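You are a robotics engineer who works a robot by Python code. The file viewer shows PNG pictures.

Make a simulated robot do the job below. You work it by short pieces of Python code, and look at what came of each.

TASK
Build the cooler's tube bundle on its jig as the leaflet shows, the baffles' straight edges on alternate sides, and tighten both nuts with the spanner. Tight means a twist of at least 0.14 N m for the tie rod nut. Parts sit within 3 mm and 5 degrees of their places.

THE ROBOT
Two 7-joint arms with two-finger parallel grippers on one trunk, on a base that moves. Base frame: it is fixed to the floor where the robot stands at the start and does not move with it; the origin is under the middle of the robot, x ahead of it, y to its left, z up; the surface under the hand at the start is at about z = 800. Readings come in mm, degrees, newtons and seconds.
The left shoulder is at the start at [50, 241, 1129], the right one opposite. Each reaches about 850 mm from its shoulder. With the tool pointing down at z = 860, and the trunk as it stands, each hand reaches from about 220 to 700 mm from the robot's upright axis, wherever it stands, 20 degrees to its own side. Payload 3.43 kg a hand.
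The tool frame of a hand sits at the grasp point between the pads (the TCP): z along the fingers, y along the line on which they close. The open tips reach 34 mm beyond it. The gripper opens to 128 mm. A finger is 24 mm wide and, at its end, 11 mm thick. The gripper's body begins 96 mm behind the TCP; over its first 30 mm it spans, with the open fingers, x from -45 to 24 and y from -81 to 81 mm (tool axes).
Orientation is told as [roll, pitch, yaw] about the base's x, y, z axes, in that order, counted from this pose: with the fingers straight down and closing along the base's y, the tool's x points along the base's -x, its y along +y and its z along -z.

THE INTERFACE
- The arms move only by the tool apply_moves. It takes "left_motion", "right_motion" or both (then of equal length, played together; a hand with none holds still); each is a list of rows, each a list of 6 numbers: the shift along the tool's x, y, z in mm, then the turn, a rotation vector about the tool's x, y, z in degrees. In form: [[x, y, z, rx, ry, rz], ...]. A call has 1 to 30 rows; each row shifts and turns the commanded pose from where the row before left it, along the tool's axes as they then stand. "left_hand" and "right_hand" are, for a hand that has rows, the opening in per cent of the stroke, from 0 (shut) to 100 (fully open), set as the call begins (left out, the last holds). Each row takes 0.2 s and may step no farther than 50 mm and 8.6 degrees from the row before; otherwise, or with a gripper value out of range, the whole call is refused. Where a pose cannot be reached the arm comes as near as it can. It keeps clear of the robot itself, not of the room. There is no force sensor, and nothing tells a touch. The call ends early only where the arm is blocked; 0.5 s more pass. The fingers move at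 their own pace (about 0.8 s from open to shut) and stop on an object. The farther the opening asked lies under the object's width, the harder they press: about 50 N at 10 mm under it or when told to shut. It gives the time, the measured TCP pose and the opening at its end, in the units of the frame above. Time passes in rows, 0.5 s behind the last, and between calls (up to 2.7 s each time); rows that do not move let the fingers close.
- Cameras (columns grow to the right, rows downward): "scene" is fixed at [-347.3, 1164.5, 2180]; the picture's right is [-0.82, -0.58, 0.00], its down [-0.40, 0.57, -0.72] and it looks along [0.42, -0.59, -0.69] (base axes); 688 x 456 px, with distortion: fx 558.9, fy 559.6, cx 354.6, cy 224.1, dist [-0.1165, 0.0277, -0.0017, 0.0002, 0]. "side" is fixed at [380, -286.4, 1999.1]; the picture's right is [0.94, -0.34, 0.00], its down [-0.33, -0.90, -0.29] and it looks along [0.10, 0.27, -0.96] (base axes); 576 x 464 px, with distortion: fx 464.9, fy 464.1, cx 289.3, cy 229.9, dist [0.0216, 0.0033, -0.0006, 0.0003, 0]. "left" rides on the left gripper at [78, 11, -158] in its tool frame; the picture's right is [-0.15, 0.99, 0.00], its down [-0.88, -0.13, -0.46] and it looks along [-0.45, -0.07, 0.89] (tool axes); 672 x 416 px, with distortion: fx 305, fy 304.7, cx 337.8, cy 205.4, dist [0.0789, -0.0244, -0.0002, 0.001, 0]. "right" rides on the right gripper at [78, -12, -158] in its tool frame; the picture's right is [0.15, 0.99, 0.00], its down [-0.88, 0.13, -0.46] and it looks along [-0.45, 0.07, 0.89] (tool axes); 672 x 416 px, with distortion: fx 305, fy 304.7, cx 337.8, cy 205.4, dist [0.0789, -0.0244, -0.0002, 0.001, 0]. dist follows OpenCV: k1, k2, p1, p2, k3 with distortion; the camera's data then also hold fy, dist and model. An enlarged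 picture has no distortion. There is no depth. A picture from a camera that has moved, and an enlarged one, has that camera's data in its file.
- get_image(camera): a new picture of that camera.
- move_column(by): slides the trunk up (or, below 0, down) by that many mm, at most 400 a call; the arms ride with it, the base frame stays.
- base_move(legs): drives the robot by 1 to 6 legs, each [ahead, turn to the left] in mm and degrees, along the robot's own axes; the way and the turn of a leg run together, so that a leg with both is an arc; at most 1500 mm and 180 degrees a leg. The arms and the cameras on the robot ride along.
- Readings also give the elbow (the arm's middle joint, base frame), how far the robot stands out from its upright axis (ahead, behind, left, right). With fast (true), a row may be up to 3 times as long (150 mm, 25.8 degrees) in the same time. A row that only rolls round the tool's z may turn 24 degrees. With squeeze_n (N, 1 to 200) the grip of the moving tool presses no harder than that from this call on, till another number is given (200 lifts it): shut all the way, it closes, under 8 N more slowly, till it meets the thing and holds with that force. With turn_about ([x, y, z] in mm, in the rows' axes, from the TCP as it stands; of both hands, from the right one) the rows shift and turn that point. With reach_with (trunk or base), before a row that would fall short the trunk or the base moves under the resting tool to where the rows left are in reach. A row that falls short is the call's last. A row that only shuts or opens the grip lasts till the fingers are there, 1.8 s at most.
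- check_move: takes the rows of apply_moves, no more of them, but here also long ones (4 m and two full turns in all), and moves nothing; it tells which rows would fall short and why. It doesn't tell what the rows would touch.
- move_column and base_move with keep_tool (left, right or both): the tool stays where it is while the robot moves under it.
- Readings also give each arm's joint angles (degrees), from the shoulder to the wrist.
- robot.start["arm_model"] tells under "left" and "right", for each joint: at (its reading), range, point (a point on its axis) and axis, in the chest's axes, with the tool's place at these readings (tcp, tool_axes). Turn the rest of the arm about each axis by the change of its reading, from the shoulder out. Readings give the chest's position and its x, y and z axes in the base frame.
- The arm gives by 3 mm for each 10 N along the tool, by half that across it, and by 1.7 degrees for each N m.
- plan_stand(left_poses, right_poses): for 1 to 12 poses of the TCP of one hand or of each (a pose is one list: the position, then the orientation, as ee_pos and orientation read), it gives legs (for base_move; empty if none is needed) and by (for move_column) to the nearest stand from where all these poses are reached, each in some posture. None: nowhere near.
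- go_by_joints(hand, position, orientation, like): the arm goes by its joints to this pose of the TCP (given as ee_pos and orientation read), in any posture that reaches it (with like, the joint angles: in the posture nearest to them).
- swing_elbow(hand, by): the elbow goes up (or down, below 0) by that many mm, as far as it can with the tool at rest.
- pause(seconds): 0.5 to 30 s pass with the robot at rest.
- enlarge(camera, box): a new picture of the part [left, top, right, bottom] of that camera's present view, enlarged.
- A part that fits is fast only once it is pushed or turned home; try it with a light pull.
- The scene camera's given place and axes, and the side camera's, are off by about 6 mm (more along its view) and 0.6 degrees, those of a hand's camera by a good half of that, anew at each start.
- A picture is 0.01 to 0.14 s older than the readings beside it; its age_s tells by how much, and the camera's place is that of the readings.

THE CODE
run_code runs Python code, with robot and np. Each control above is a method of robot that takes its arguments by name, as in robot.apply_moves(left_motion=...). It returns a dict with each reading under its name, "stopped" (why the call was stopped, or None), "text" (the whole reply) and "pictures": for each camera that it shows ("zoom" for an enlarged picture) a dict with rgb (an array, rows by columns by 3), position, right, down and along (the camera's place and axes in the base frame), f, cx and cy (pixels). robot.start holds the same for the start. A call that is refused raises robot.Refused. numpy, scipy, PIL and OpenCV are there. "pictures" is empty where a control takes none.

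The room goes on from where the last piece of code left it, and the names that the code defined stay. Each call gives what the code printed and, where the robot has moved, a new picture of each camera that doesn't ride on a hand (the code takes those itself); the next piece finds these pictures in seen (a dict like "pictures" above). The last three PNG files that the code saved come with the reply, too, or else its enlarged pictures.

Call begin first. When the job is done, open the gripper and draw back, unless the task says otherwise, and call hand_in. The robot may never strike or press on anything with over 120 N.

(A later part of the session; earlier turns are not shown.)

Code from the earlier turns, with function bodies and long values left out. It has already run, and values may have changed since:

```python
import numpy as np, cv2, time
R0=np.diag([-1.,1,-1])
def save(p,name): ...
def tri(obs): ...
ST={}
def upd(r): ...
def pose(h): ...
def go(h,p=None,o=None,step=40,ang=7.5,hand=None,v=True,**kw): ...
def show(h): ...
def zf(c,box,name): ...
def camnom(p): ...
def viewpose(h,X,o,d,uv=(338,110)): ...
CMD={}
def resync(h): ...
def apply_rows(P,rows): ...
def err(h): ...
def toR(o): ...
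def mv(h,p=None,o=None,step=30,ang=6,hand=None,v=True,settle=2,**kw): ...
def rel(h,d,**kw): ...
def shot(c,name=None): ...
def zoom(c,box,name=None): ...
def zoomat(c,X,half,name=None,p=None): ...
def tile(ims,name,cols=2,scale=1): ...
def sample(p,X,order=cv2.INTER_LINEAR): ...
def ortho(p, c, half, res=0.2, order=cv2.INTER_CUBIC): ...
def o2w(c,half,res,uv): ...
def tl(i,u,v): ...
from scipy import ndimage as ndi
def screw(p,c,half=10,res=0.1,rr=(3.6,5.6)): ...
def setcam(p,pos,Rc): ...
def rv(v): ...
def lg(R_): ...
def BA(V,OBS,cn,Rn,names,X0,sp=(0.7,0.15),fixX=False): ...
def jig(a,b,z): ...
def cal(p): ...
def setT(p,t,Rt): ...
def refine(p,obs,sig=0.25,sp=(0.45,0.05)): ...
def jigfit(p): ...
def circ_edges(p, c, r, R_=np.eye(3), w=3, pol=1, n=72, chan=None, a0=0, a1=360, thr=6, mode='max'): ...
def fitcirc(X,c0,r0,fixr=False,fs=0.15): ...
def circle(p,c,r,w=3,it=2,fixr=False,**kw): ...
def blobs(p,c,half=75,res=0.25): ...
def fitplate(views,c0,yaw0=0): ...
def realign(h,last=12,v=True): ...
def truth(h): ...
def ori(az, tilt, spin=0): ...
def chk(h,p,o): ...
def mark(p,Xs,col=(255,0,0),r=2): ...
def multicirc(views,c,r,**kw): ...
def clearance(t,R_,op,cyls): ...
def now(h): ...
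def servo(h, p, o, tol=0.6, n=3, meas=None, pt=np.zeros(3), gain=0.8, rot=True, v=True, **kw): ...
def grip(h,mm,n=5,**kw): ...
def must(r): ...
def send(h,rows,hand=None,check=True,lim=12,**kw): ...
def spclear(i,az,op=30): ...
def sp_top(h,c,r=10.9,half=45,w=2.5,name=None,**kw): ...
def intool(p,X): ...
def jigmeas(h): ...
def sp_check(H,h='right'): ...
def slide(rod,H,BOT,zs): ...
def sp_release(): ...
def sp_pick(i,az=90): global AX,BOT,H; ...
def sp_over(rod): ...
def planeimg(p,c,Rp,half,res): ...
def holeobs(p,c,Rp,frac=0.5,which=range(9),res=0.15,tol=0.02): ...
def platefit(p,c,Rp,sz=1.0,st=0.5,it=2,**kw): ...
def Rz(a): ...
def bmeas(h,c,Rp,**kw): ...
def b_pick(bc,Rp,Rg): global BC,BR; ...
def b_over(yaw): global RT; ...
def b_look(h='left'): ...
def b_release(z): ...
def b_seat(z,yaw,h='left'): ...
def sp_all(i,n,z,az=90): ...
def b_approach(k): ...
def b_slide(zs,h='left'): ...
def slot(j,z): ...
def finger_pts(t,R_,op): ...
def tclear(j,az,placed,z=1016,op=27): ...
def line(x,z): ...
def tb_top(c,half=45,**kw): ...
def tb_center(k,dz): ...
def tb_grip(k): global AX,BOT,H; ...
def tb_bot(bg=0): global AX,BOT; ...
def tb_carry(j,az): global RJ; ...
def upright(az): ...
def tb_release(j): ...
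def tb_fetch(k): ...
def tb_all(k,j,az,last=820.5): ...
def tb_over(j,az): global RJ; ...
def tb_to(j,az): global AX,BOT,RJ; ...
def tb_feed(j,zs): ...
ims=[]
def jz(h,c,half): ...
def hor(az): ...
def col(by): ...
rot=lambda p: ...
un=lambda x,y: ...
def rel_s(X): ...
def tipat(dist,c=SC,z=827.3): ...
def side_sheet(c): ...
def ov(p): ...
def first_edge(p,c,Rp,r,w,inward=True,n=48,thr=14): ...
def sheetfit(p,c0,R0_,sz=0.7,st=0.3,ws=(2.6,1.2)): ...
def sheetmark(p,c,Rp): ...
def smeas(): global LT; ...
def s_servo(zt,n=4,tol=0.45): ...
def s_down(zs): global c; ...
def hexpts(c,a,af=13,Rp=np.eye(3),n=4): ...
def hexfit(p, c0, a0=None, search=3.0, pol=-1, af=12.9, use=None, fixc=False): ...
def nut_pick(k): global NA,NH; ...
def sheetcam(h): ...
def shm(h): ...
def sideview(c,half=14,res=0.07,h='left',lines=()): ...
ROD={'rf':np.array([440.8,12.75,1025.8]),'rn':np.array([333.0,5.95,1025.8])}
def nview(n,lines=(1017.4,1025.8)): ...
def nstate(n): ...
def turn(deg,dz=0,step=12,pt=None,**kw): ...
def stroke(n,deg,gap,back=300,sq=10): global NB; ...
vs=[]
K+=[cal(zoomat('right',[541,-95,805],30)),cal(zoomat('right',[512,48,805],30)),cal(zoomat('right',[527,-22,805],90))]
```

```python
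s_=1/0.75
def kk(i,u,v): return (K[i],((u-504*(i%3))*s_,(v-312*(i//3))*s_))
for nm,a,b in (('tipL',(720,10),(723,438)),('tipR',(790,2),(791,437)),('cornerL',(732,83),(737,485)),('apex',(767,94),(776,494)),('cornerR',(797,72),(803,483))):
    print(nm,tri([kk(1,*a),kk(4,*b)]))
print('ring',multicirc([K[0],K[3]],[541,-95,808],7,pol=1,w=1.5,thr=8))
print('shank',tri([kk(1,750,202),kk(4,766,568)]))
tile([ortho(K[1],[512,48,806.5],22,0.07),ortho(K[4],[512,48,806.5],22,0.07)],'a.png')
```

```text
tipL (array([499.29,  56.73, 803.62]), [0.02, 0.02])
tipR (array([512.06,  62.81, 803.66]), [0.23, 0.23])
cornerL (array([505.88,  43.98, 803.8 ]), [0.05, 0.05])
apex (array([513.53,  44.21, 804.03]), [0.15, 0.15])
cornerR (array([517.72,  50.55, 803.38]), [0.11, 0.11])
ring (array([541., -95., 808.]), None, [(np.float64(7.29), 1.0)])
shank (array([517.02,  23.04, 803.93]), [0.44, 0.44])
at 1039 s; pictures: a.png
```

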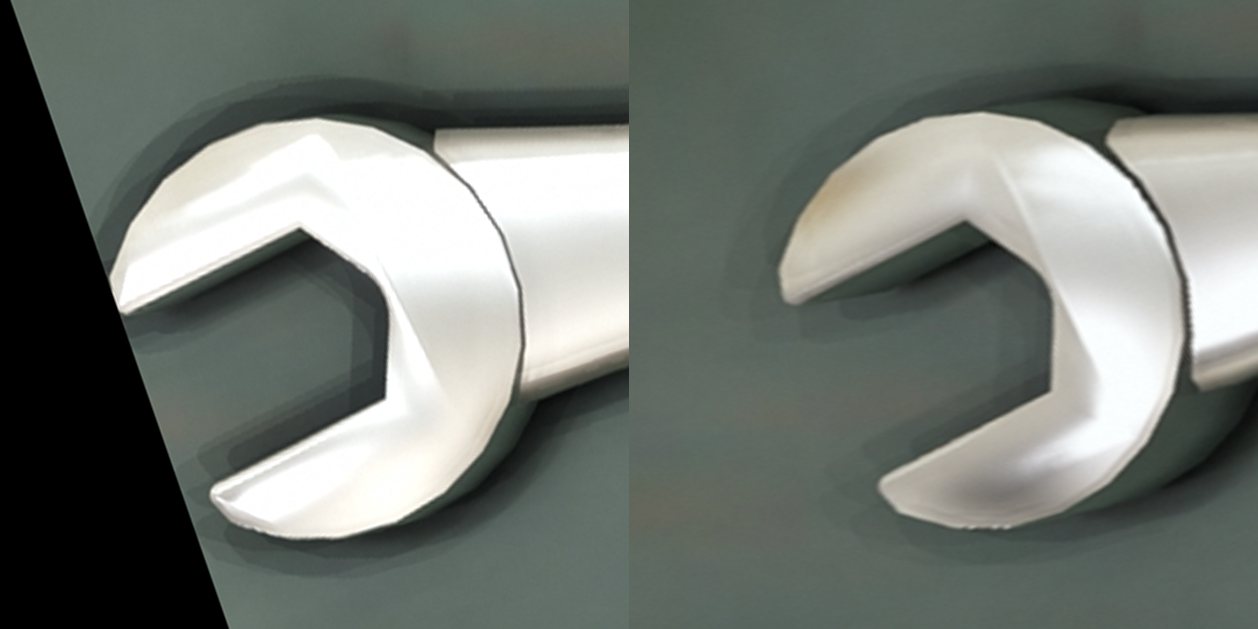

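```python
realign('right',4)
RP=Rz(-78)@R0
mv('right',[560,-110,900],ori(102,10,180),hand=26/1.28,squeeze_n=200)
mv('right',[545,-50,860],RP,step=20)
mv('right',[528.5,-30,852],RP,step=6)
servo('right',[527,-29.5,850],RP,tol=0.8,n=2,gain=0.7)
pk=cal(zoomat('right',[522,0,805],150)); pk0=cal(shot('right'))
hz=cal(zoomat('right',[511,48,805],40))
tile([pk0,ortho(pk,[520,5,804.5],70,0.2),ortho(hz,[511,48,805.3],21,0.06),zoom('side',[225,190,325,290])],'a.png')
```

```text
right realign [-0.01  0.25 -0.01] resid [0.78 0.62 0.19]
right cmd [ 560. -110.  900.] [  0.  10. -78.] err [-0.7 -1.5  0.4] [-0.06 -0.21  0.07] open 26.0 q [ 81  23 -91  66 -88  77 -60]
right cmd [545. -50. 860.] [  0.   0. -78.] err [-0.7 -0.4 -0.2] [ 0.14 -0.17 -0.  ] open 26.0 q [ 80  10 -97  62 -95  77 -49]
right cmd [528.5 -30.  852. ] [  0.   0. -78.] err [ 0.4 -1.   0.1] [ 0.22 -0.06  0.1 ] open 26.0 q [ 79   8 -98  64 -96  77 -45]
right servo 2 err [-0.53  0.29 -0.28] [ 0.12 -0.07  0.02] q [ 79   8 -98  65 -96  76 -44]
at 1046 s; pictures: scene, side, a.png
```

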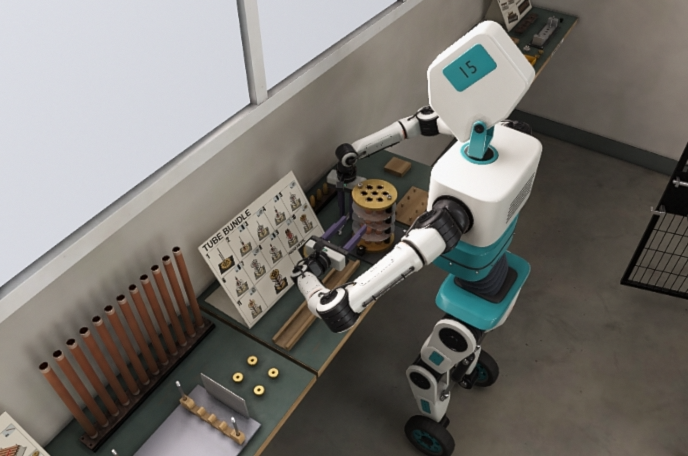

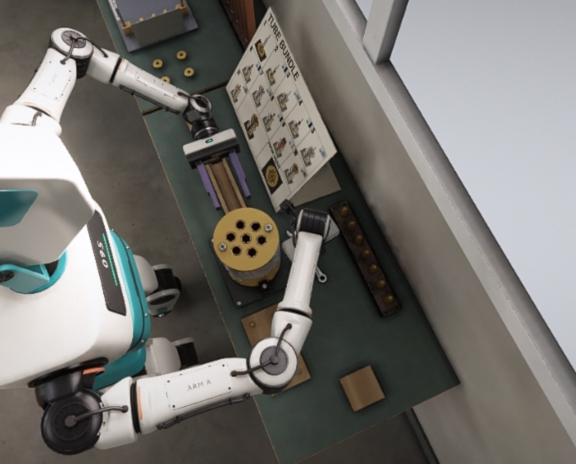

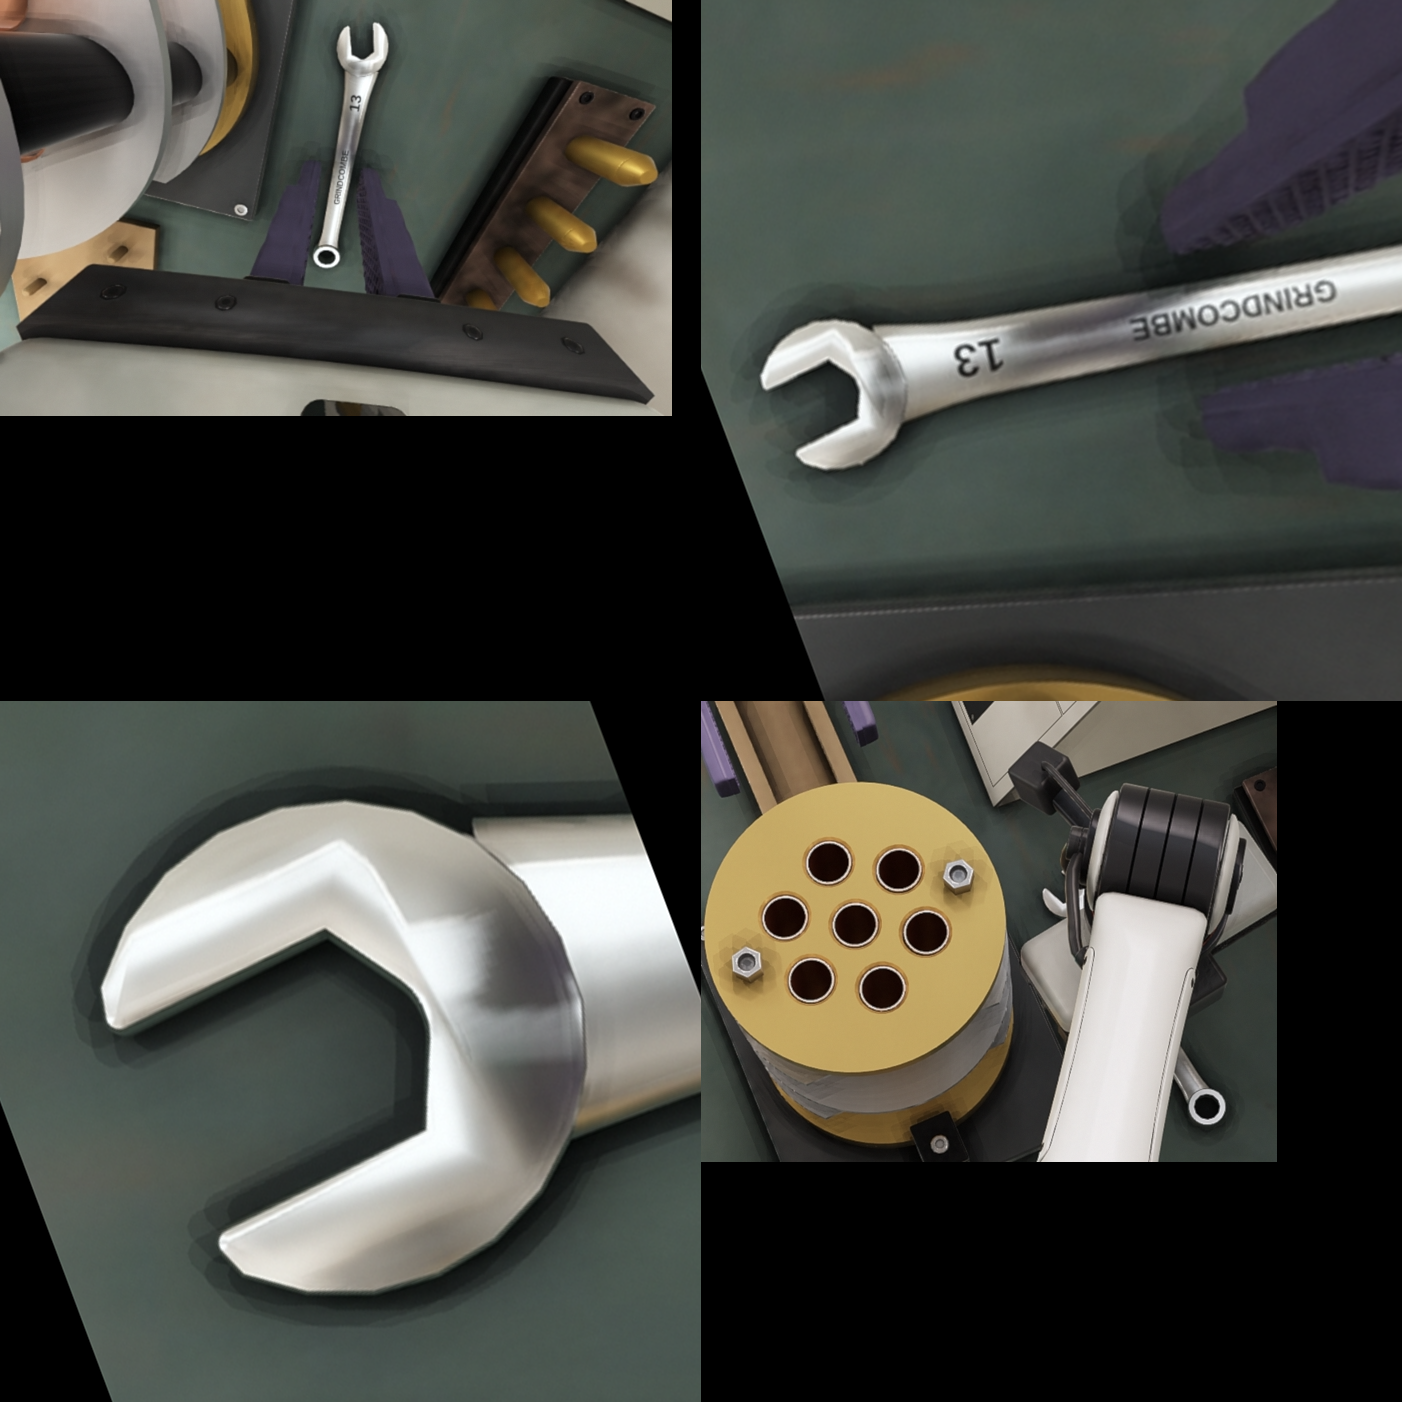

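```python
lib13=r'''
def jawmodel():
    P=[];N=[]; w=6.735
    for s in (1,-1):
        for x in np.linspace(-3,8.5,12): P.append([x,s*w]); N.append([0,-s])
        for f in np.linspace(0.15,0.65,5): P.append([-3.89-3.89*f,s*w*(1-f)]); N.append([0.866,-s*0.5])
    for a in np.radians(np.r_[np.arange(50,130,5),np.arange(-50,-150,-5)]):
        P.append([JO[0]+JO[2]*np.cos(a),JO[1]+JO[2]*np.sin(a)]); N.append([np.cos(a),np.sin(a)])
    return np.array(P),np.array(N)
def jawfit(p,c0,a0,search=2.0,da=3,outer_only=False):
    half=24;res=0.08; P,N=jawmodel()
    if outer_only: P,N=P[34:],N[34:]
    im=ortho(p,c0,half,res).astype(np.float32); n=im.shape[0]//2; bad=ndi.binary_dilation(im.sum(2)==0,iterations=8)
    G=[ndi.gaussian_filter(im,(2,2,0),order=o)*(~bad[...,None]) for o in ((1,0,0),(0,1,0))]
    def score(x):
        R2=Rz(x[2])[:2,:2]; Q=x[:2]+P@R2.T; M=N@R2.T; rr,cc=n-Q[:,0]/res,n-Q[:,1]/res
        g=np.stack([ndi.map_coordinates(G[0][...,k],[rr,cc],order=1)*M[:,0]+ndi.map_coordinates(G[1][...,k],[rr,cc],order=1)*M[:,1] for k in range(3)],-1)
        return np.sqrt(np.linalg.norm(g,axis=-1)/1.7+0.05).mean()
    gs=np.arange(-search,search+.01,0.3)
    best=max(((score(np.array([x,y,a])),x,y,a) for x in gs for y in gs for a in a0+np.arange(-da,da+.1,1.5)))
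    from scipy.optimize import minimize
    x0=np.array(best[1:],float)
    s=minimize(lambda x:-score(x),x0,method='Nelder-Mead',options=dict(initial_simplex=x0+np.vstack([np.zeros(3),np.diag([.2,.2,1.])]),xatol=0.01,fatol=1e-4))
    return np.r_[np.array(c0[:2])+s.x[:2],c0[2]],s.x[2],round(-s.fun,2)
def jawmark(p,c,a): return mark(p,c+np.c_[jawmodel()[0],np.zeros(len(jawmodel()[0]))]@Rz(a).T,r=1)
'''
open('lib13.py','w').write(lib13); exec(lib13)
seat=np.array([510.56,49.97,805.3]); ja=116.9
f=circle(hz,[511.2,48.5,805.3],14.6,pol=-1,w=1.5,thr=8); print(f)
JO=np.r_[(Rz(-ja)@(f[0]-seat))[:2],f[1]]; print(JO)
fj=jawfit(hz,seat,ja); print(fj)
cl=[]
for y in (5,-10,-20,-30,-40,-50,-60):
    xs=np.arange(-14,14,0.05)+527+(-29.5-y)*0.2; g=sample(pk,np.stack([xs,0*xs+y,0*xs+804],-1)[None]).astype(float)[0]
    gg=ndi.gaussian_filter1d(g[:,1],3,order=1); m=slice(100,460); e0=xs[100+gg[100:220].argmax()]; e1=xs[340+gg[340:460].argmin()]
    cl.append((y,(e0+e1)/2)); print(y,round((e0+e1)/2,2),round(e1-e0,2))
co=np.polyfit(*np.array(cl).T,1); print(np.degrees(np.arctan(co[0])),np.polyval(co,-29.5))
save(jawmark(hz,*fj[:2]),'a.png')
```

```text
(array([511.25,  48.6 , 805.3 ]), np.float64(14.710383843306118), 0.625)
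[-1.53  0.01 14.71]
(array([510.57,  50.01, 805.3 ]), np.float64(116.21206702539169), np.float64(5.13))
5 521.35 14.6
-10 524.18 14.05
-20 524.1 9.6
-30 526.98 11.65
-40 529.8 13.6
-50 531.75 13.1
-60 533.7 13.0
-11.044944853229607 527.4489702517164
at 1046 s; pictures: a.png
```

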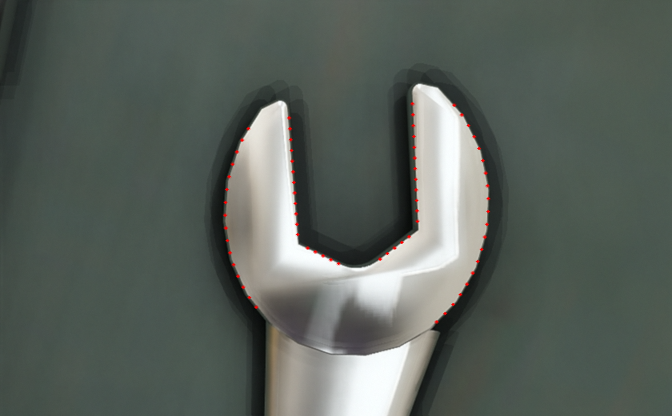

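```python
RP=Rz(-79)@R0
mv('right',CMD['right'][0]+[1.2,0,-9],RP,step=4)
def jm(h):
    return jigfit(zoomat(h,[480,-50,810],140))['T']
servo('right',[527.9,-29.5,838],RP,pt=np.array([0,-0.45,0]),meas=jm,tol=0.6,n=3,gain=0.7)
for i in range(3):
    t,Rt=jm('right'); print(t,err('right')[0])
    if t[2]<834.9: break
    rel('right',[0,0,(834.4-t[2])*0.9],step=1.2,v=False)
t,Rt=jm('right'); print(t,err('right')[0]); PICK=(t,Rt)
grip('right',0,n=7,squeeze_n=30)
def jaw_now(z_top=None,**kw):
    t,Rt=now('right'); p=cal(zoomat('right',t+Rt@SE,38)); t,Rt=p['T']
    yaw=np.degrees(np.arctan2(Rt[1,0],Rt[0,0])); f=jawfit(p,t+Rt@SE,yaw+SA,**kw)
    return p,f,intool(p,f[0]),(f[1]-yaw+180)%360-180
t,Rt=now('right'); SE=Rt.T@(seat-t); SA=15.2
p1,f,se,sa=jaw_now(); print(se,sa,f[2]); SE,SA=se,sa
rel('right',[0,0,12],step=3)
p2,f,se,sa=jaw_now(); print(se,sa,f[2],ST['right_opening'])
tile([jawmark(p2,*f[:2]),shot('right')],'a.png')
```

```text
right cmd [526.93 -29.37 840.53] [  0.   0. -79.] err [ 0.27 -1.03  0.87] [ 0.12 -0.08  0.1 ] open 26.0 q [ 78   8 -98  63 -97  76 -44]
right servo 3 err [-0.01  0.95  0.72] [ 0.05 -0.08 -0.24] q [ 77   7 -98  63 -97  76 -44]
[528.32 -28.47 838.72] [ 0.34 -0.4   1.34]
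[528.28 -29.26 834.17] [ 0.64 -0.7   0.42]
[528.28 -29.26 834.17] [ 0.64 -0.7   0.42]
right opening 12.3
[80.22 -2.86 28.59] 15.387524880218365 5.0
right cmd [527.06 -28.6  845.38] [ -0.09  -0.05 -79.13] err [ 1.04 -0.1  -0.78] [ 0.05  0.02 -0.07] open 12.3 q [ 78   8 -98  63 -96  76 -44]
[80.22 -2.85 28.59] 15.36536138752669 5.1 12.3
at 1054 s; pictures: scene, side, a.png
```

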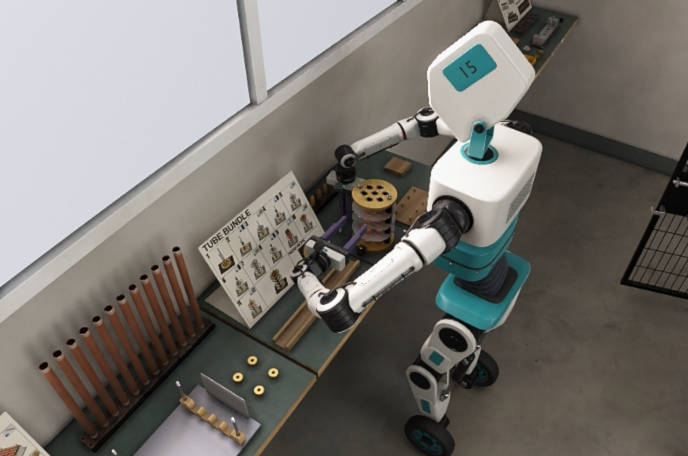

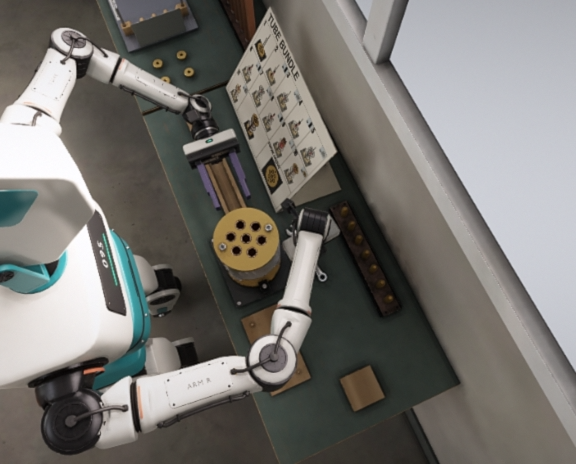

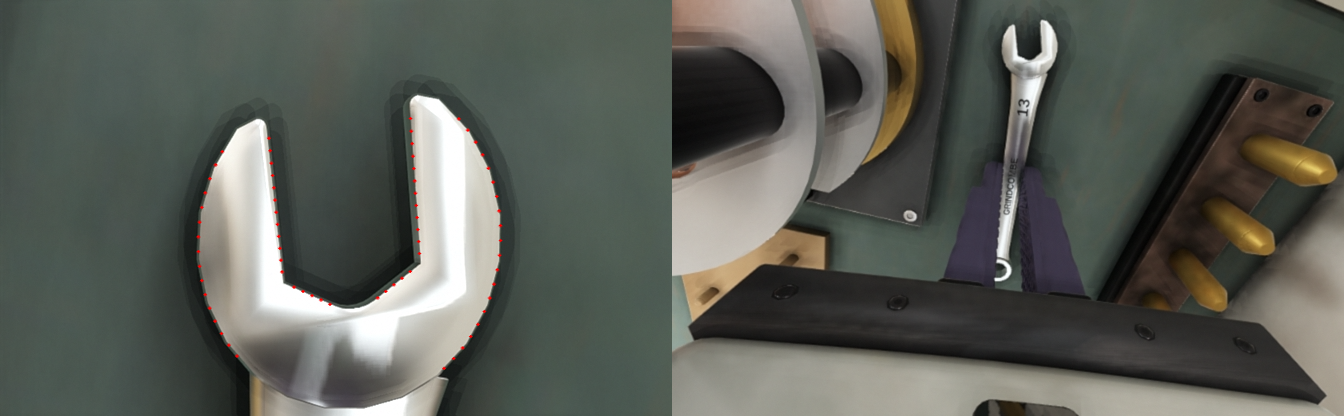

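```python
rel('right',[35,-25,15],step=10,settle=0)
mv('right',[560,-55,1085],step=25,settle=0)
def spR(phi): return Rz(phi-SA-180)@R0
NT={'rf':1029.8,'rn':1029.8}
def nut_in(p,n,a0=None): 
    top=np.r_[ROD[n][:2],NT[n]]; return hexfit(p,top,a0,search=1.8,pol=0)
def hover(n,phi):
    R_=spR(phi); u=np.array([np.cos(np.radians(phi)),np.sin(np.radians(phi)),0])
    mv('right',np.r_[ROD[n][:2],1055]-R_@SE,R_,step=20)
    mv('right',np.r_[ROD[n][:2],1041]+u*-3-R_@SE,R_,step=7,v=False)
    p,f,se,sa=jaw_now(); g=nut_in(p,n); print('jaw',f,se-SE,sa-SA,'nut',g[0]-np.r_[ROD[n][:2],0],g[1:])
    return p,f,g
p,f,g=hover('rf',235)
tile([mark(jawmark(p,*f[:2]),hexpts(g[0],g[1]),(0,160,0),r=1),sideview(ROD['rf']+[0,0,4],half=22,res=0.11)],'a.png')
```

```text
right cmd [562.06 -53.6  860.38] [ -0.09  -0.05 -79.13] err [-0.86  0.3  -0.28] [ 0.05  0.02 -0.07] open 12.3 q [ 79   7 -96  55 -94  78 -52]
right cmd [ 560.  -55. 1085.] [ -0.09  -0.05 -79.13] err [-0.6 -0.2 -0.3] [ 0.05  0.02 -0.07] open 12.3 q [100   9 -87  59 -84  99 -50]
right cmd [ 500.78   66.1  1083.59] [ 0.    0.   39.61] err [-1.08  0.5   0.71] [0.01 0.14 0.29] open 12.3 q [  99   -6  -84   58  -85   99 -156]
jaw (array([ 441.88,   14.96, 1041.24]), np.float64(-124.6785654055542), np.float64(4.54)) [0.05 0.09 0.  ] 0.2026033755220169 nut [  -0.22   -0.44 1029.8 ] (np.float64(26.72917557295473), np.float64(3.65))
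at 1064 s; pictures: scene, side, a.png
```

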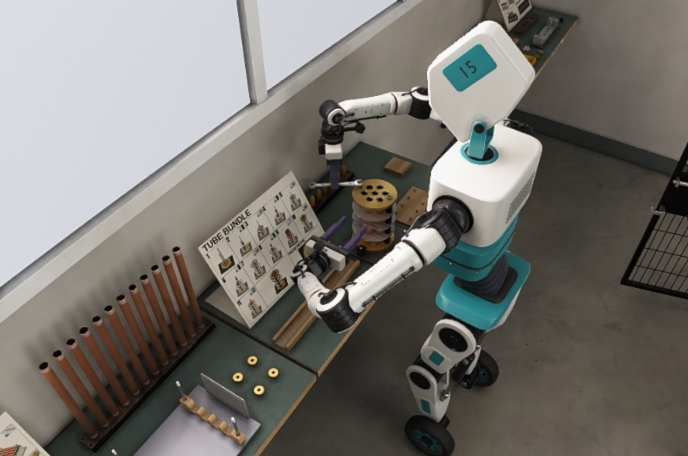

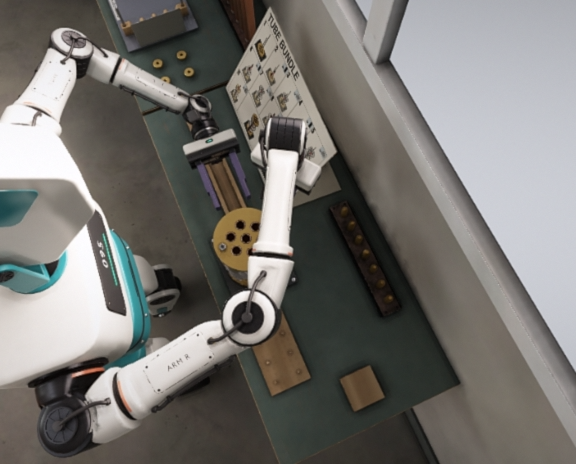

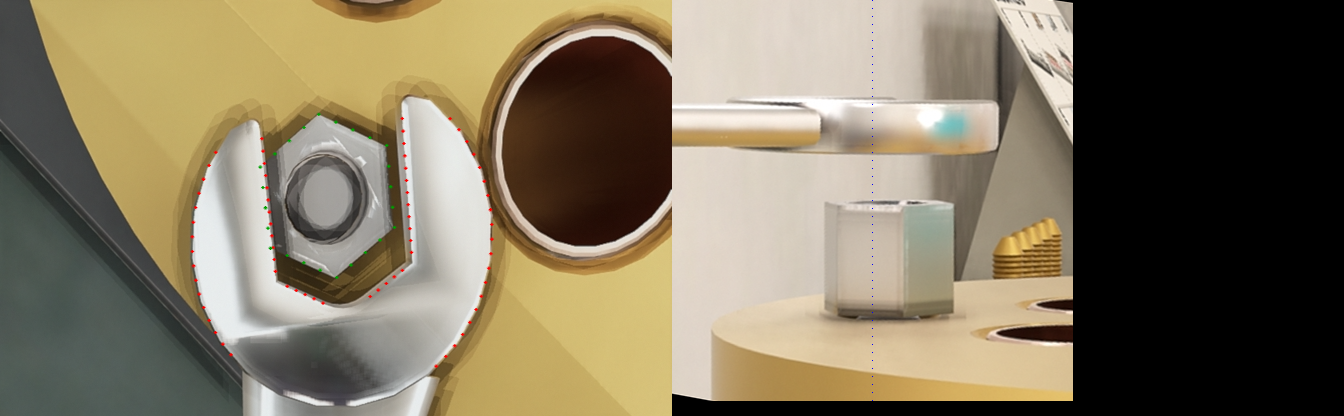

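```python
src=open('lib12.py').read().replace("G=[ndi.gaussian_filter(im,(2,2,0),order=o) for o in ((1,0,0),(0,1,0))]","bad=ndi.binary_dilation(im.sum(2)==0,iterations=8); G=[ndi.gaussian_filter(im,(2,2,0),order=o)*(~bad[...,None]) for o in ((1,0,0),(0,1,0))]")
open('lib12.py','w').write(src); exec(src)
def U(a): return np.array([np.cos(np.radians(a)),np.sin(np.radians(a)),0])
def relstate(n,a0,show=True,search=1.5):
    p,f,se,sa=jaw_now(search=search); g=nut_in(p,n,a0)
    d=Rz(-f[1])@(g[0]-f[0]); da=(g[1]+30-f[1]+30)%60-30
    im=mark(jawmark(p,*f[:2]),hexpts(g[0],g[1]),(0,160,0),r=1)
    if show: print('nut in jaw',d[:2],'dang',round(da,2),'nut ang',round(g[1],2),'head z',round(f[0][2],1),'in-hand',se[:2]-SE[:2],round(sa-SA,2),'open',ST['right_opening'],'q',f[2],g[2])
    return d,da,f,g,im,se,sa
def engage(n,a):
    global ims
    d,da,f,g,im,_,_=relstate(n,a); phi=f[1]+da; u=U(phi); v=U(phi+90)
    c=CMD['right']; Rn_=Rz(da)@c[1]
    mv('right',c[0]+c[1]@SE+u*(d[0]-17.5)+v*d[1]-Rn_@SE,Rn_,step=5,v=False)
    rel('right',[0,0,1026.7-f[0][2]],step=4,v=False)
    for tgt in (17.5,13,9,5,1.5,0.2):
        d,da,f,g,im,se,sa=relstate(n,a); ims.append(im)
        if np.linalg.norm(se[:2]-SE[:2])>0.8: raise RuntimeError('spanner shifted')
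        dz=1026.7-f[0][2]
        rel('right',u*(d[0]-tgt)*0.9+v*d[1]*0.7+[0,0,dz*0.7 if abs(dz)>0.8 else 0],step=1.5,v=False)
    d,da,f,g,im,se,sa=relstate(n,a); ims.append(im); return g[1]
ims=[]
a=engage('rf',26.7)
tile(ims[1:]+[sideview(ROD['rf']+[0,0,0],half=22,res=0.11)],'a.png',3,0.7)
```

```text
nut in jaw [2.92 0.43] dang 1.41 nut ang 26.73 head z 1041.2 in-hand [0.05 0.1 ] 0.2 open 12.3 q 4.68 3.77
nut in jaw [17.37 -0.06] dang -0.71 nut ang 25.86 head z 1026.3 in-hand [0.03 0.1 ] 0.24 open 12.3 q 5.2 2.51
nut in jaw [17.42 -0.1 ] dang -0.76 nut ang 25.82 head z 1026.5 in-hand [0.03 0.1 ] 0.24 open 12.3 q 5.16 2.45
nut in jaw [14.4   0.21] dang -0.63 nut ang 25.96 head z 1026.9 in-hand [0.04 0.1 ] 0.25 open 12.3 q 5.2 3.19
nut in jaw [8.16 0.13] dang -0.79 nut ang 26.08 head z 1026.0 in-hand [0.07 0.1 ] 0.47 open 12.3 q 5.08 4.78
nut in jaw [6.09 0.05] dang -1.48 nut ang 26.02 head z 1026.5 in-hand [0.04 0.09] 1.11 open 12.3 q 5.01 4.83
nut in jaw [2.19 0.12] dang -0.68 nut ang 25.89 head z 1026.2 in-hand [0.06 0.09] 0.15 open 12.3 q 4.85 4.87
nut in jaw [0.92 0.12] dang -0.79 nut ang 25.99 head z 1025.7 in-hand [0.11 0.07] 0.38 open 12.3 q 4.73 4.96
at 1073 s; pictures: scene, side, a.png
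```

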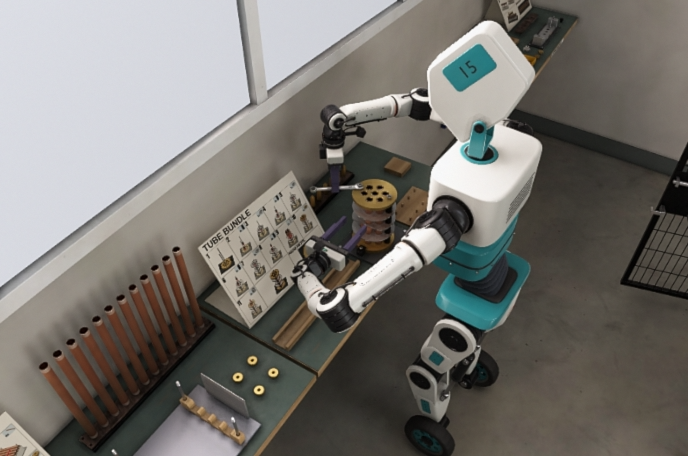

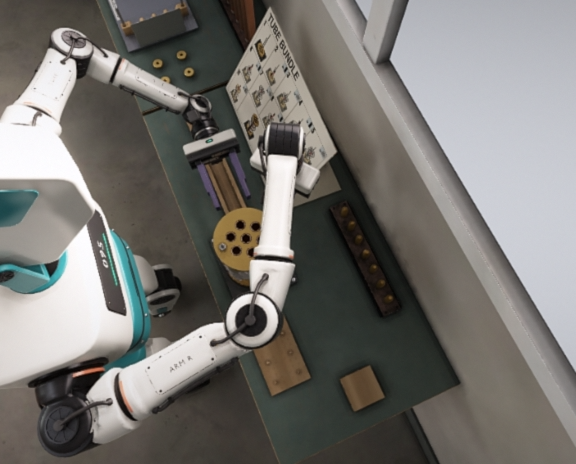

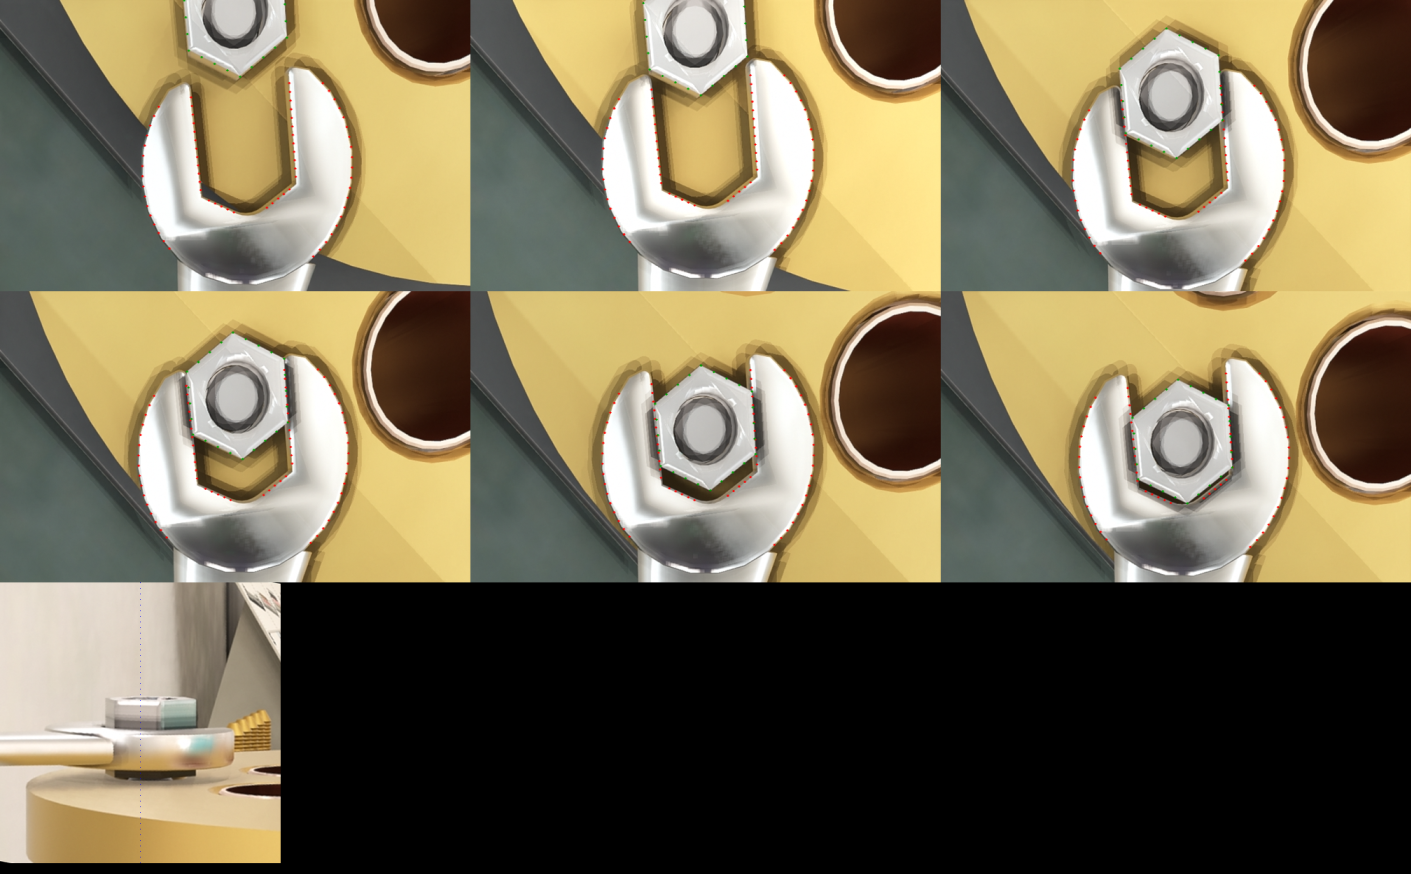

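```python
TR=[]
def swing(n,steps,dang=3.0,stop=True):
    global a,tot,nt
    for i in range(steps):
        d,da,f,g,im,se,sa=LAST[0]
        p_t=LAST[1]  # nut centre in tool
        corr=np.r_[(p_t-(SE+Rz(-SA)@[0.6,0,0]))[:2],0]; corr=np.where(np.abs(corr)>0.5,corr*0.5,0); corr=np.clip(corr,-0.6,0.6)
        dz=f[0][2]-1026.5; corr[2]=np.clip(dz*0.4,-0.5,0.5) if abs(dz)>1 else 0
        k=2; Rr=Rz(dang/k); pt=np.r_[p_t[:2],0]; sh=pt-Rr@pt+corr/k
        send('right',[[*map(float,sh),0.,0.,dang/k]]*k+[[0.]*6],check=True)
        tot+=dang; st=measure(n,a-dang)
        if stop and (ST['right_opening']>OP0+1.6 or st>2.2): print('TIGHT?'); return True
    return False
def measure(n,a0):
    global a,nt,LAST
    t,Rt=now('right'); p=cal(zoomat('right',t+Rt@SE,38)); t,Rt=p['T']
    yaw=np.degrees(np.arctan2(Rt[1,0],Rt[0,0])); g=nut_in(p,n,a0)
    f=jawfit(p,np.r_[g[0][:2],(t+Rt@SE)[2]],yaw+SA+1.5,search=1.5,da=4.5)
    se=intool(p,f[0]); sa=(f[1]-yaw+180)%360-180; d=Rz(-f[1])@(g[0]-f[0]); da=(g[1]+30-f[1]+30)%60-30
    nt+=(a-g[1]+30)%60-30; a=g[1]
    lag=(g[1]+30-yaw-SA+30)%60-30
    LAST=((d,da,f,g,mark(jawmark(p,*f[:2]),hexpts(g[0],g[1]),(0,160,0),r=1),se,sa),intool(p,g[0]))
    e=err('right')
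    print('hand %5.1f nut %6.1f lag %5.1f play %5.1f inhand %5.1f open %5.1f'%(tot,nt,lag,da,sa-SA,ST['right_opening']),'nut in jaw',d[:2],'tool',LAST[1][:2]-SE[:2],'z %.1f'%f[0][2],'yawerr %.2f'%e[1][2],'j7 %.0f'%ST['right_joint angles'][6])
    TR.append((n,tot,nt,lag,da,sa-SA,ST['right_opening']))
    return sa-SA
grip('right',0,n=4,squeeze_n=6); OP0=ST['right_opening']
tot=0;nt=0
measure('rf',a)
r=swing('rf',20)
tile([LAST[0][4],sideview(ROD['rf'],half=22,res=0.11)],'a.png')
```

```text
right opening 13.3
hand   0.0 nut    0.1 lag  -0.5 play  -0.7 inhand   0.2 open  13.3 nut in jaw [0.88 0.12] tool [ 0.92 -0.36] z 1025.7 yawerr -0.02 j7 -156
hand   3.0 nut    1.5 lag   1.4 play   1.1 inhand   0.3 open  13.3 nut in jaw [0.83 0.02] tool [0.91 0.04] z 1026.2 yawerr -0.32 j7 -154
hand   6.0 nut    3.8 lag   1.8 play   1.4 inhand   0.3 open  13.3 nut in jaw [0.83 0.07] tool [ 0.88 -0.07] z 1025.0 yawerr 0.08 j7 -151
hand   9.0 nut    6.9 lag   1.6 play   1.2 inhand   0.4 open  13.3 nut in jaw [ 0.8  -0.01] tool [ 0.87 -0.18] z 1026.4 yawerr 0.08 j7 -149
hand  12.0 nut    9.3 lag   2.1 play   1.5 inhand   0.6 open  13.3 nut in jaw [0.79 0.01] tool [ 0.86 -0.27] z 1026.3 yawerr 0.28 j7 -146
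hand  15.0 nut   13.2 lag   1.5 play   1.1 inhand   0.4 open  13.3 nut in jaw [0.82 0.04] tool [ 0.8  -0.27] z 1025.9 yawerr -0.02 j7 -143
hand  18.0 nut   15.7 lag   1.8 play   1.5 inhand   0.3 open  13.3 nut in jaw [ 0.79 -0.05] tool [ 0.84 -0.26] z 1026.9 yawerr -0.02 j7 -141
hand  21.0 nut   18.8 lag   1.8 play   1.3 inhand   0.5 open  13.3 nut in jaw [ 0.8  -0.07] tool [ 0.82 -0.17] z 1027.0 yawerr -0.02 j7 -138
hand  24.0 nut   21.1 lag   2.3 play   1.9 inhand   0.4 open  13.3 nut in jaw [0.81 0.02] tool [ 0.81 -0.26] z 1025.8 yawerr 0.28 j7 -136
hand  27.0 nut   24.3 lag   2.3 play   1.8 inhand   0.5 open  13.3 nut in jaw [0.82 0.02] tool [ 0.8  -0.39] z 1025.5 yawerr -0.12 j7 -133
hand  30.0 nut   26.1 lag   3.6 play   3.2 inhand   0.4 open  13.3 nut in jaw [1.31 0.02] tool [ 1.1  -0.55] z 1025.9 yawerr -0.12 j7 -130
hand  33.0 nut   29.1 lag   3.4 play   3.1 inhand   0.3 open  13.3 nut in jaw [ 1.31 -0.05] tool [ 1.1  -0.57] z 1026.9 yawerr 0.08 j7 -127
hand  36.0 nut   32.1 lag   3.5 play   3.4 inhand   0.1 open  13.3 nut in jaw [ 1.29 -0.05] tool [ 1.1  -0.51] z 1027.1 yawerr -0.02 j7 -124
hand  39.0 nut   35.5 lag   3.0 play   3.7 inhand  -0.7 open  13.3 nut in jaw [ 1.13 -0.04] tool [ 0.9  -0.25] z 1027.3 yawerr 0.08 j7 -121
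hand  42.0 nut   37.9 lag   3.5 play   3.3 inhand   0.2 open  13.3 nut in jaw [0.9  0.01] tool [ 0.83 -0.38] z 1026.1 yawerr 0.18 j7 -118
hand  45.0 nut   41.4 lag   3.4 play   3.5 inhand  -0.1 open  13.3 nut in jaw [ 0.88 -0.09] tool [ 0.83 -0.14] z 1027.7 yawerr -0.12 j7 -115
hand  48.0 nut   43.9 lag   3.6 play   3.7 inhand  -0.1 open  13.3 nut in jaw [ 0.89 -0.07] tool [ 0.82 -0.3 ] z 1027.2 yawerr 0.08 j7 -112
hand  51.0 nut   47.0 lag   3.7 play   3.6 inhand   0.0 open  13.3 nut in jaw [ 0.88 -0.04] tool [ 0.78 -0.35] z 1026.5 yawerr -0.12 j7 -109
hand  54.0 nut   49.4 lag   3.9 play   3.7 inhand   0.2 open  13.3 nut in jaw [ 0.89 -0.02] tool [ 0.75 -0.58] z 1026.2 yawerr 0.38 j7 -106
hand  57.0 nut   52.5 lag   3.9 play   3.5 inhand   0.4 open  13.3 nut in jaw [1.17 0.01] tool [ 0.78 -0.87] z 1026.3 yawerr 0.18 j7 -103
hand  60.0 nut   55.6 lag   3.9 play   3.6 inhand   0.3 open  13.3 nut in jaw [ 1.17 -0.  ] tool [ 0.75 -0.91] z 1026.7 yawerr 0.08 j7 -100
at 1088 s; pictures: scene, side, a.png
```

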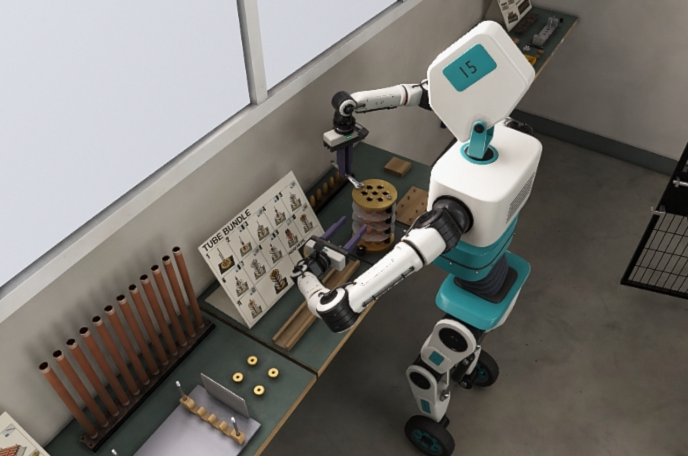

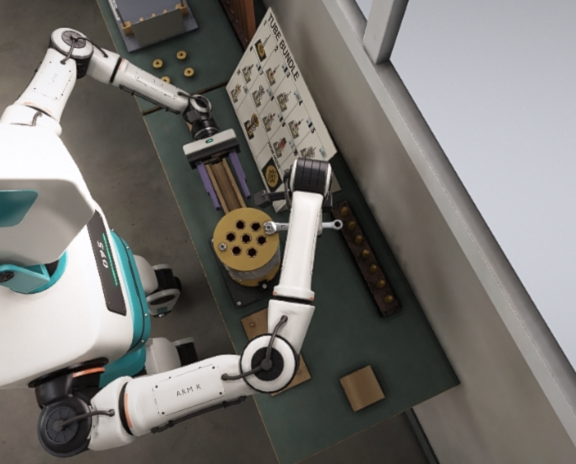

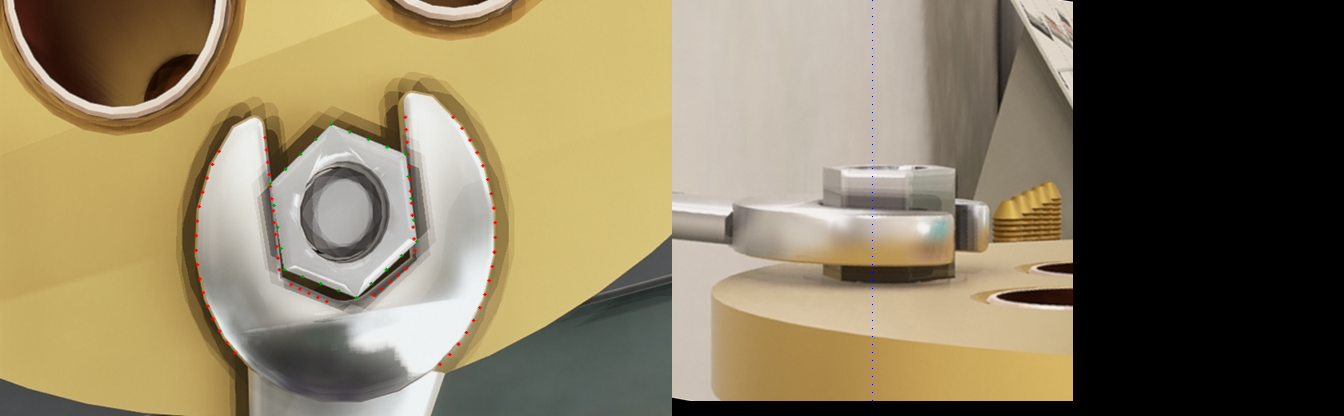

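```python
r=swing('rf',26)
tile([LAST[0][4],sideview(ROD['rf'],half=22,res=0.11)],'a.png')
```

```text
hand  63.0 nut   59.2 lag   3.5 play   3.6 inhand  -0.0 open  13.3 nut in jaw [ 1.22 -0.08] tool [ 0.82 -0.47] z 1027.9 yawerr -0.22 j7 -96
hand  66.0 nut   62.0 lag   3.7 play   4.0 inhand  -0.3 open  13.3 nut in jaw [1.13 0.02] tool [ 0.77 -0.48] z 1026.2 yawerr -0.02 j7 -93
hand  69.0 nut   64.3 lag   4.1 play   3.8 inhand   0.3 open  13.3 nut in jaw [ 0.9  -0.07] tool [ 0.81 -0.8 ] z 1027.1 yawerr 0.18 j7 -90
hand  72.0 nut   68.2 lag   3.5 play   3.3 inhand   0.3 open  13.3 nut in jaw [ 1.65 -0.02] tool [ 1.53 -0.52] z 1026.2 yawerr -0.12 j7 -87
hand  75.0 nut   70.9 lag   3.5 play   3.3 inhand   0.3 open  13.3 nut in jaw [ 1.41 -0.04] tool [ 1.2  -0.39] z 1026.4 yawerr 0.08 j7 -84
hand  78.0 nut   74.2 lag   3.4 play   3.9 inhand  -0.5 open  13.3 nut in jaw [ 0.88 -0.1 ] tool [0.87 0.09] z 1026.9 yawerr -0.02 j7 -80
hand  81.0 nut   76.8 lag   3.7 play   3.7 inhand   0.0 open  13.3 nut in jaw [0.86 0.03] tool [ 0.8  -0.25] z 1025.3 yawerr -0.02 j7 -77
hand  84.0 nut   80.0 lag   3.6 play   3.9 inhand  -0.3 open  13.3 nut in jaw [ 0.87 -0.07] tool [ 0.79 -0.17] z 1026.7 yawerr -0.02 j7 -73
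hand  87.0 nut   82.9 lag   3.6 play   3.9 inhand  -0.3 open  13.3 nut in jaw [ 0.84 -0.11] tool [ 0.8 -0.1] z 1027.2 yawerr 0.18 j7 -70
hand  90.0 nut   85.9 lag   3.5 play   3.9 inhand  -0.4 open  13.3 nut in jaw [ 0.87 -0.07] tool [ 0.81 -0.24] z 1026.7 yawerr 0.18 j7 -66
hand  93.0 nut   88.6 lag   3.8 play   4.2 inhand  -0.3 open  13.3 nut in jaw [ 0.85 -0.04] tool [ 0.75 -0.2 ] z 1025.8 yawerr 0.18 j7 -62
hand  96.0 nut   92.1 lag   3.5 play   3.7 inhand  -0.2 open  13.3 nut in jaw [ 0.84 -0.04] tool [ 0.75 -0.4 ] z 1026.2 yawerr -0.02 j7 -59
hand  99.0 nut   95.0 lag   3.7 play   3.8 inhand  -0.1 open  13.3 nut in jaw [ 0.83 -0.1 ] tool [ 0.74 -0.42] z 1027.0 yawerr -0.02 j7 -55
hand 102.0 nut   97.9 lag   3.6 play   3.4 inhand   0.2 open  13.3 nut in jaw [ 0.65 -0.12] tool [ 0.73 -0.48] z 1027.3 yawerr -0.02 j7 -52
hand 105.0 nut  100.4 lag   4.0 play   3.7 inhand   0.3 open  13.3 nut in jaw [ 0.67 -0.05] tool [ 0.73 -0.78] z 1026.2 yawerr 0.18 j7 -49
hand 108.0 nut  103.9 lag   3.8 play   3.5 inhand   0.3 open  13.3 nut in jaw [ 0.67 -0.07] tool [ 0.77 -0.45] z 1026.4 yawerr -0.12 j7 -45
hand 111.0 nut  106.9 lag   3.5 play   3.4 inhand   0.1 open  13.3 nut in jaw [ 0.67 -0.1 ] tool [ 0.79 -0.34] z 1026.8 yawerr 0.18 j7 -41
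hand 114.0 nut  110.1 lag   3.6 play   3.1 inhand   0.5 open  13.3 nut in jaw [ 0.64 -0.06] tool [ 0.8  -0.62] z 1026.9 yawerr -0.02 j7 -38
hand 117.0 nut  112.7 lag   3.7 play   3.2 inhand   0.5 open  13.3 nut in jaw [ 0.66 -0.1 ] tool [ 0.81 -0.57] z 1027.0 yawerr 0.18 j7 -34
hand 120.0 nut  115.8 lag   3.8 play   3.3 inhand   0.5 open  13.3 nut in jaw [ 0.7  -0.06] tool [ 0.83 -0.59] z 1025.9 yawerr -0.02 j7 -30
hand 123.0 nut  118.8 lag   3.6 play   3.5 inhand   0.2 open  13.3 nut in jaw [ 0.95 -0.01] tool [ 0.96 -0.67] z 1025.3 yawerr 0.08 j7 -27
hand 126.0 nut  122.0 lag   3.6 play   2.8 inhand   0.8 open  13.3 nut in jaw [ 1.42 -0.  ] tool [ 1.43 -0.39] z 1026.3 yawerr 0.08 j7 -23
hand 129.0 nut  124.9 lag   3.6 play   2.3 inhand   1.3 open  13.3 nut in jaw [ 1.46 -0.02] tool [ 1.47 -0.58] z 1027.0 yawerr 0.18 j7 -19
hand 132.0 nut  127.9 lag   3.6 play   2.0 inhand   1.6 open  13.3 nut in jaw [ 1.49 -0.15] tool [ 1.13 -0.53] z 1028.6 yawerr 0.08 j7 -16
hand 135.0 nut  130.9 lag   3.7 play   3.0 inhand   0.7 open  13.3 nut in jaw [ 0.65 -0.07] tool [ 0.79 -0.5 ] z 1026.3 yawerr -0.02 j7 -12
hand 138.0 nut  133.7 lag   3.7 play   3.3 inhand   0.3 open  13.3 nut in jaw [ 0.84 -0.02] tool [ 0.76 -0.58] z 1025.5 yawerr 0.28 j7 -8
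at 1108 s; pictures: scene, side, a.png
```

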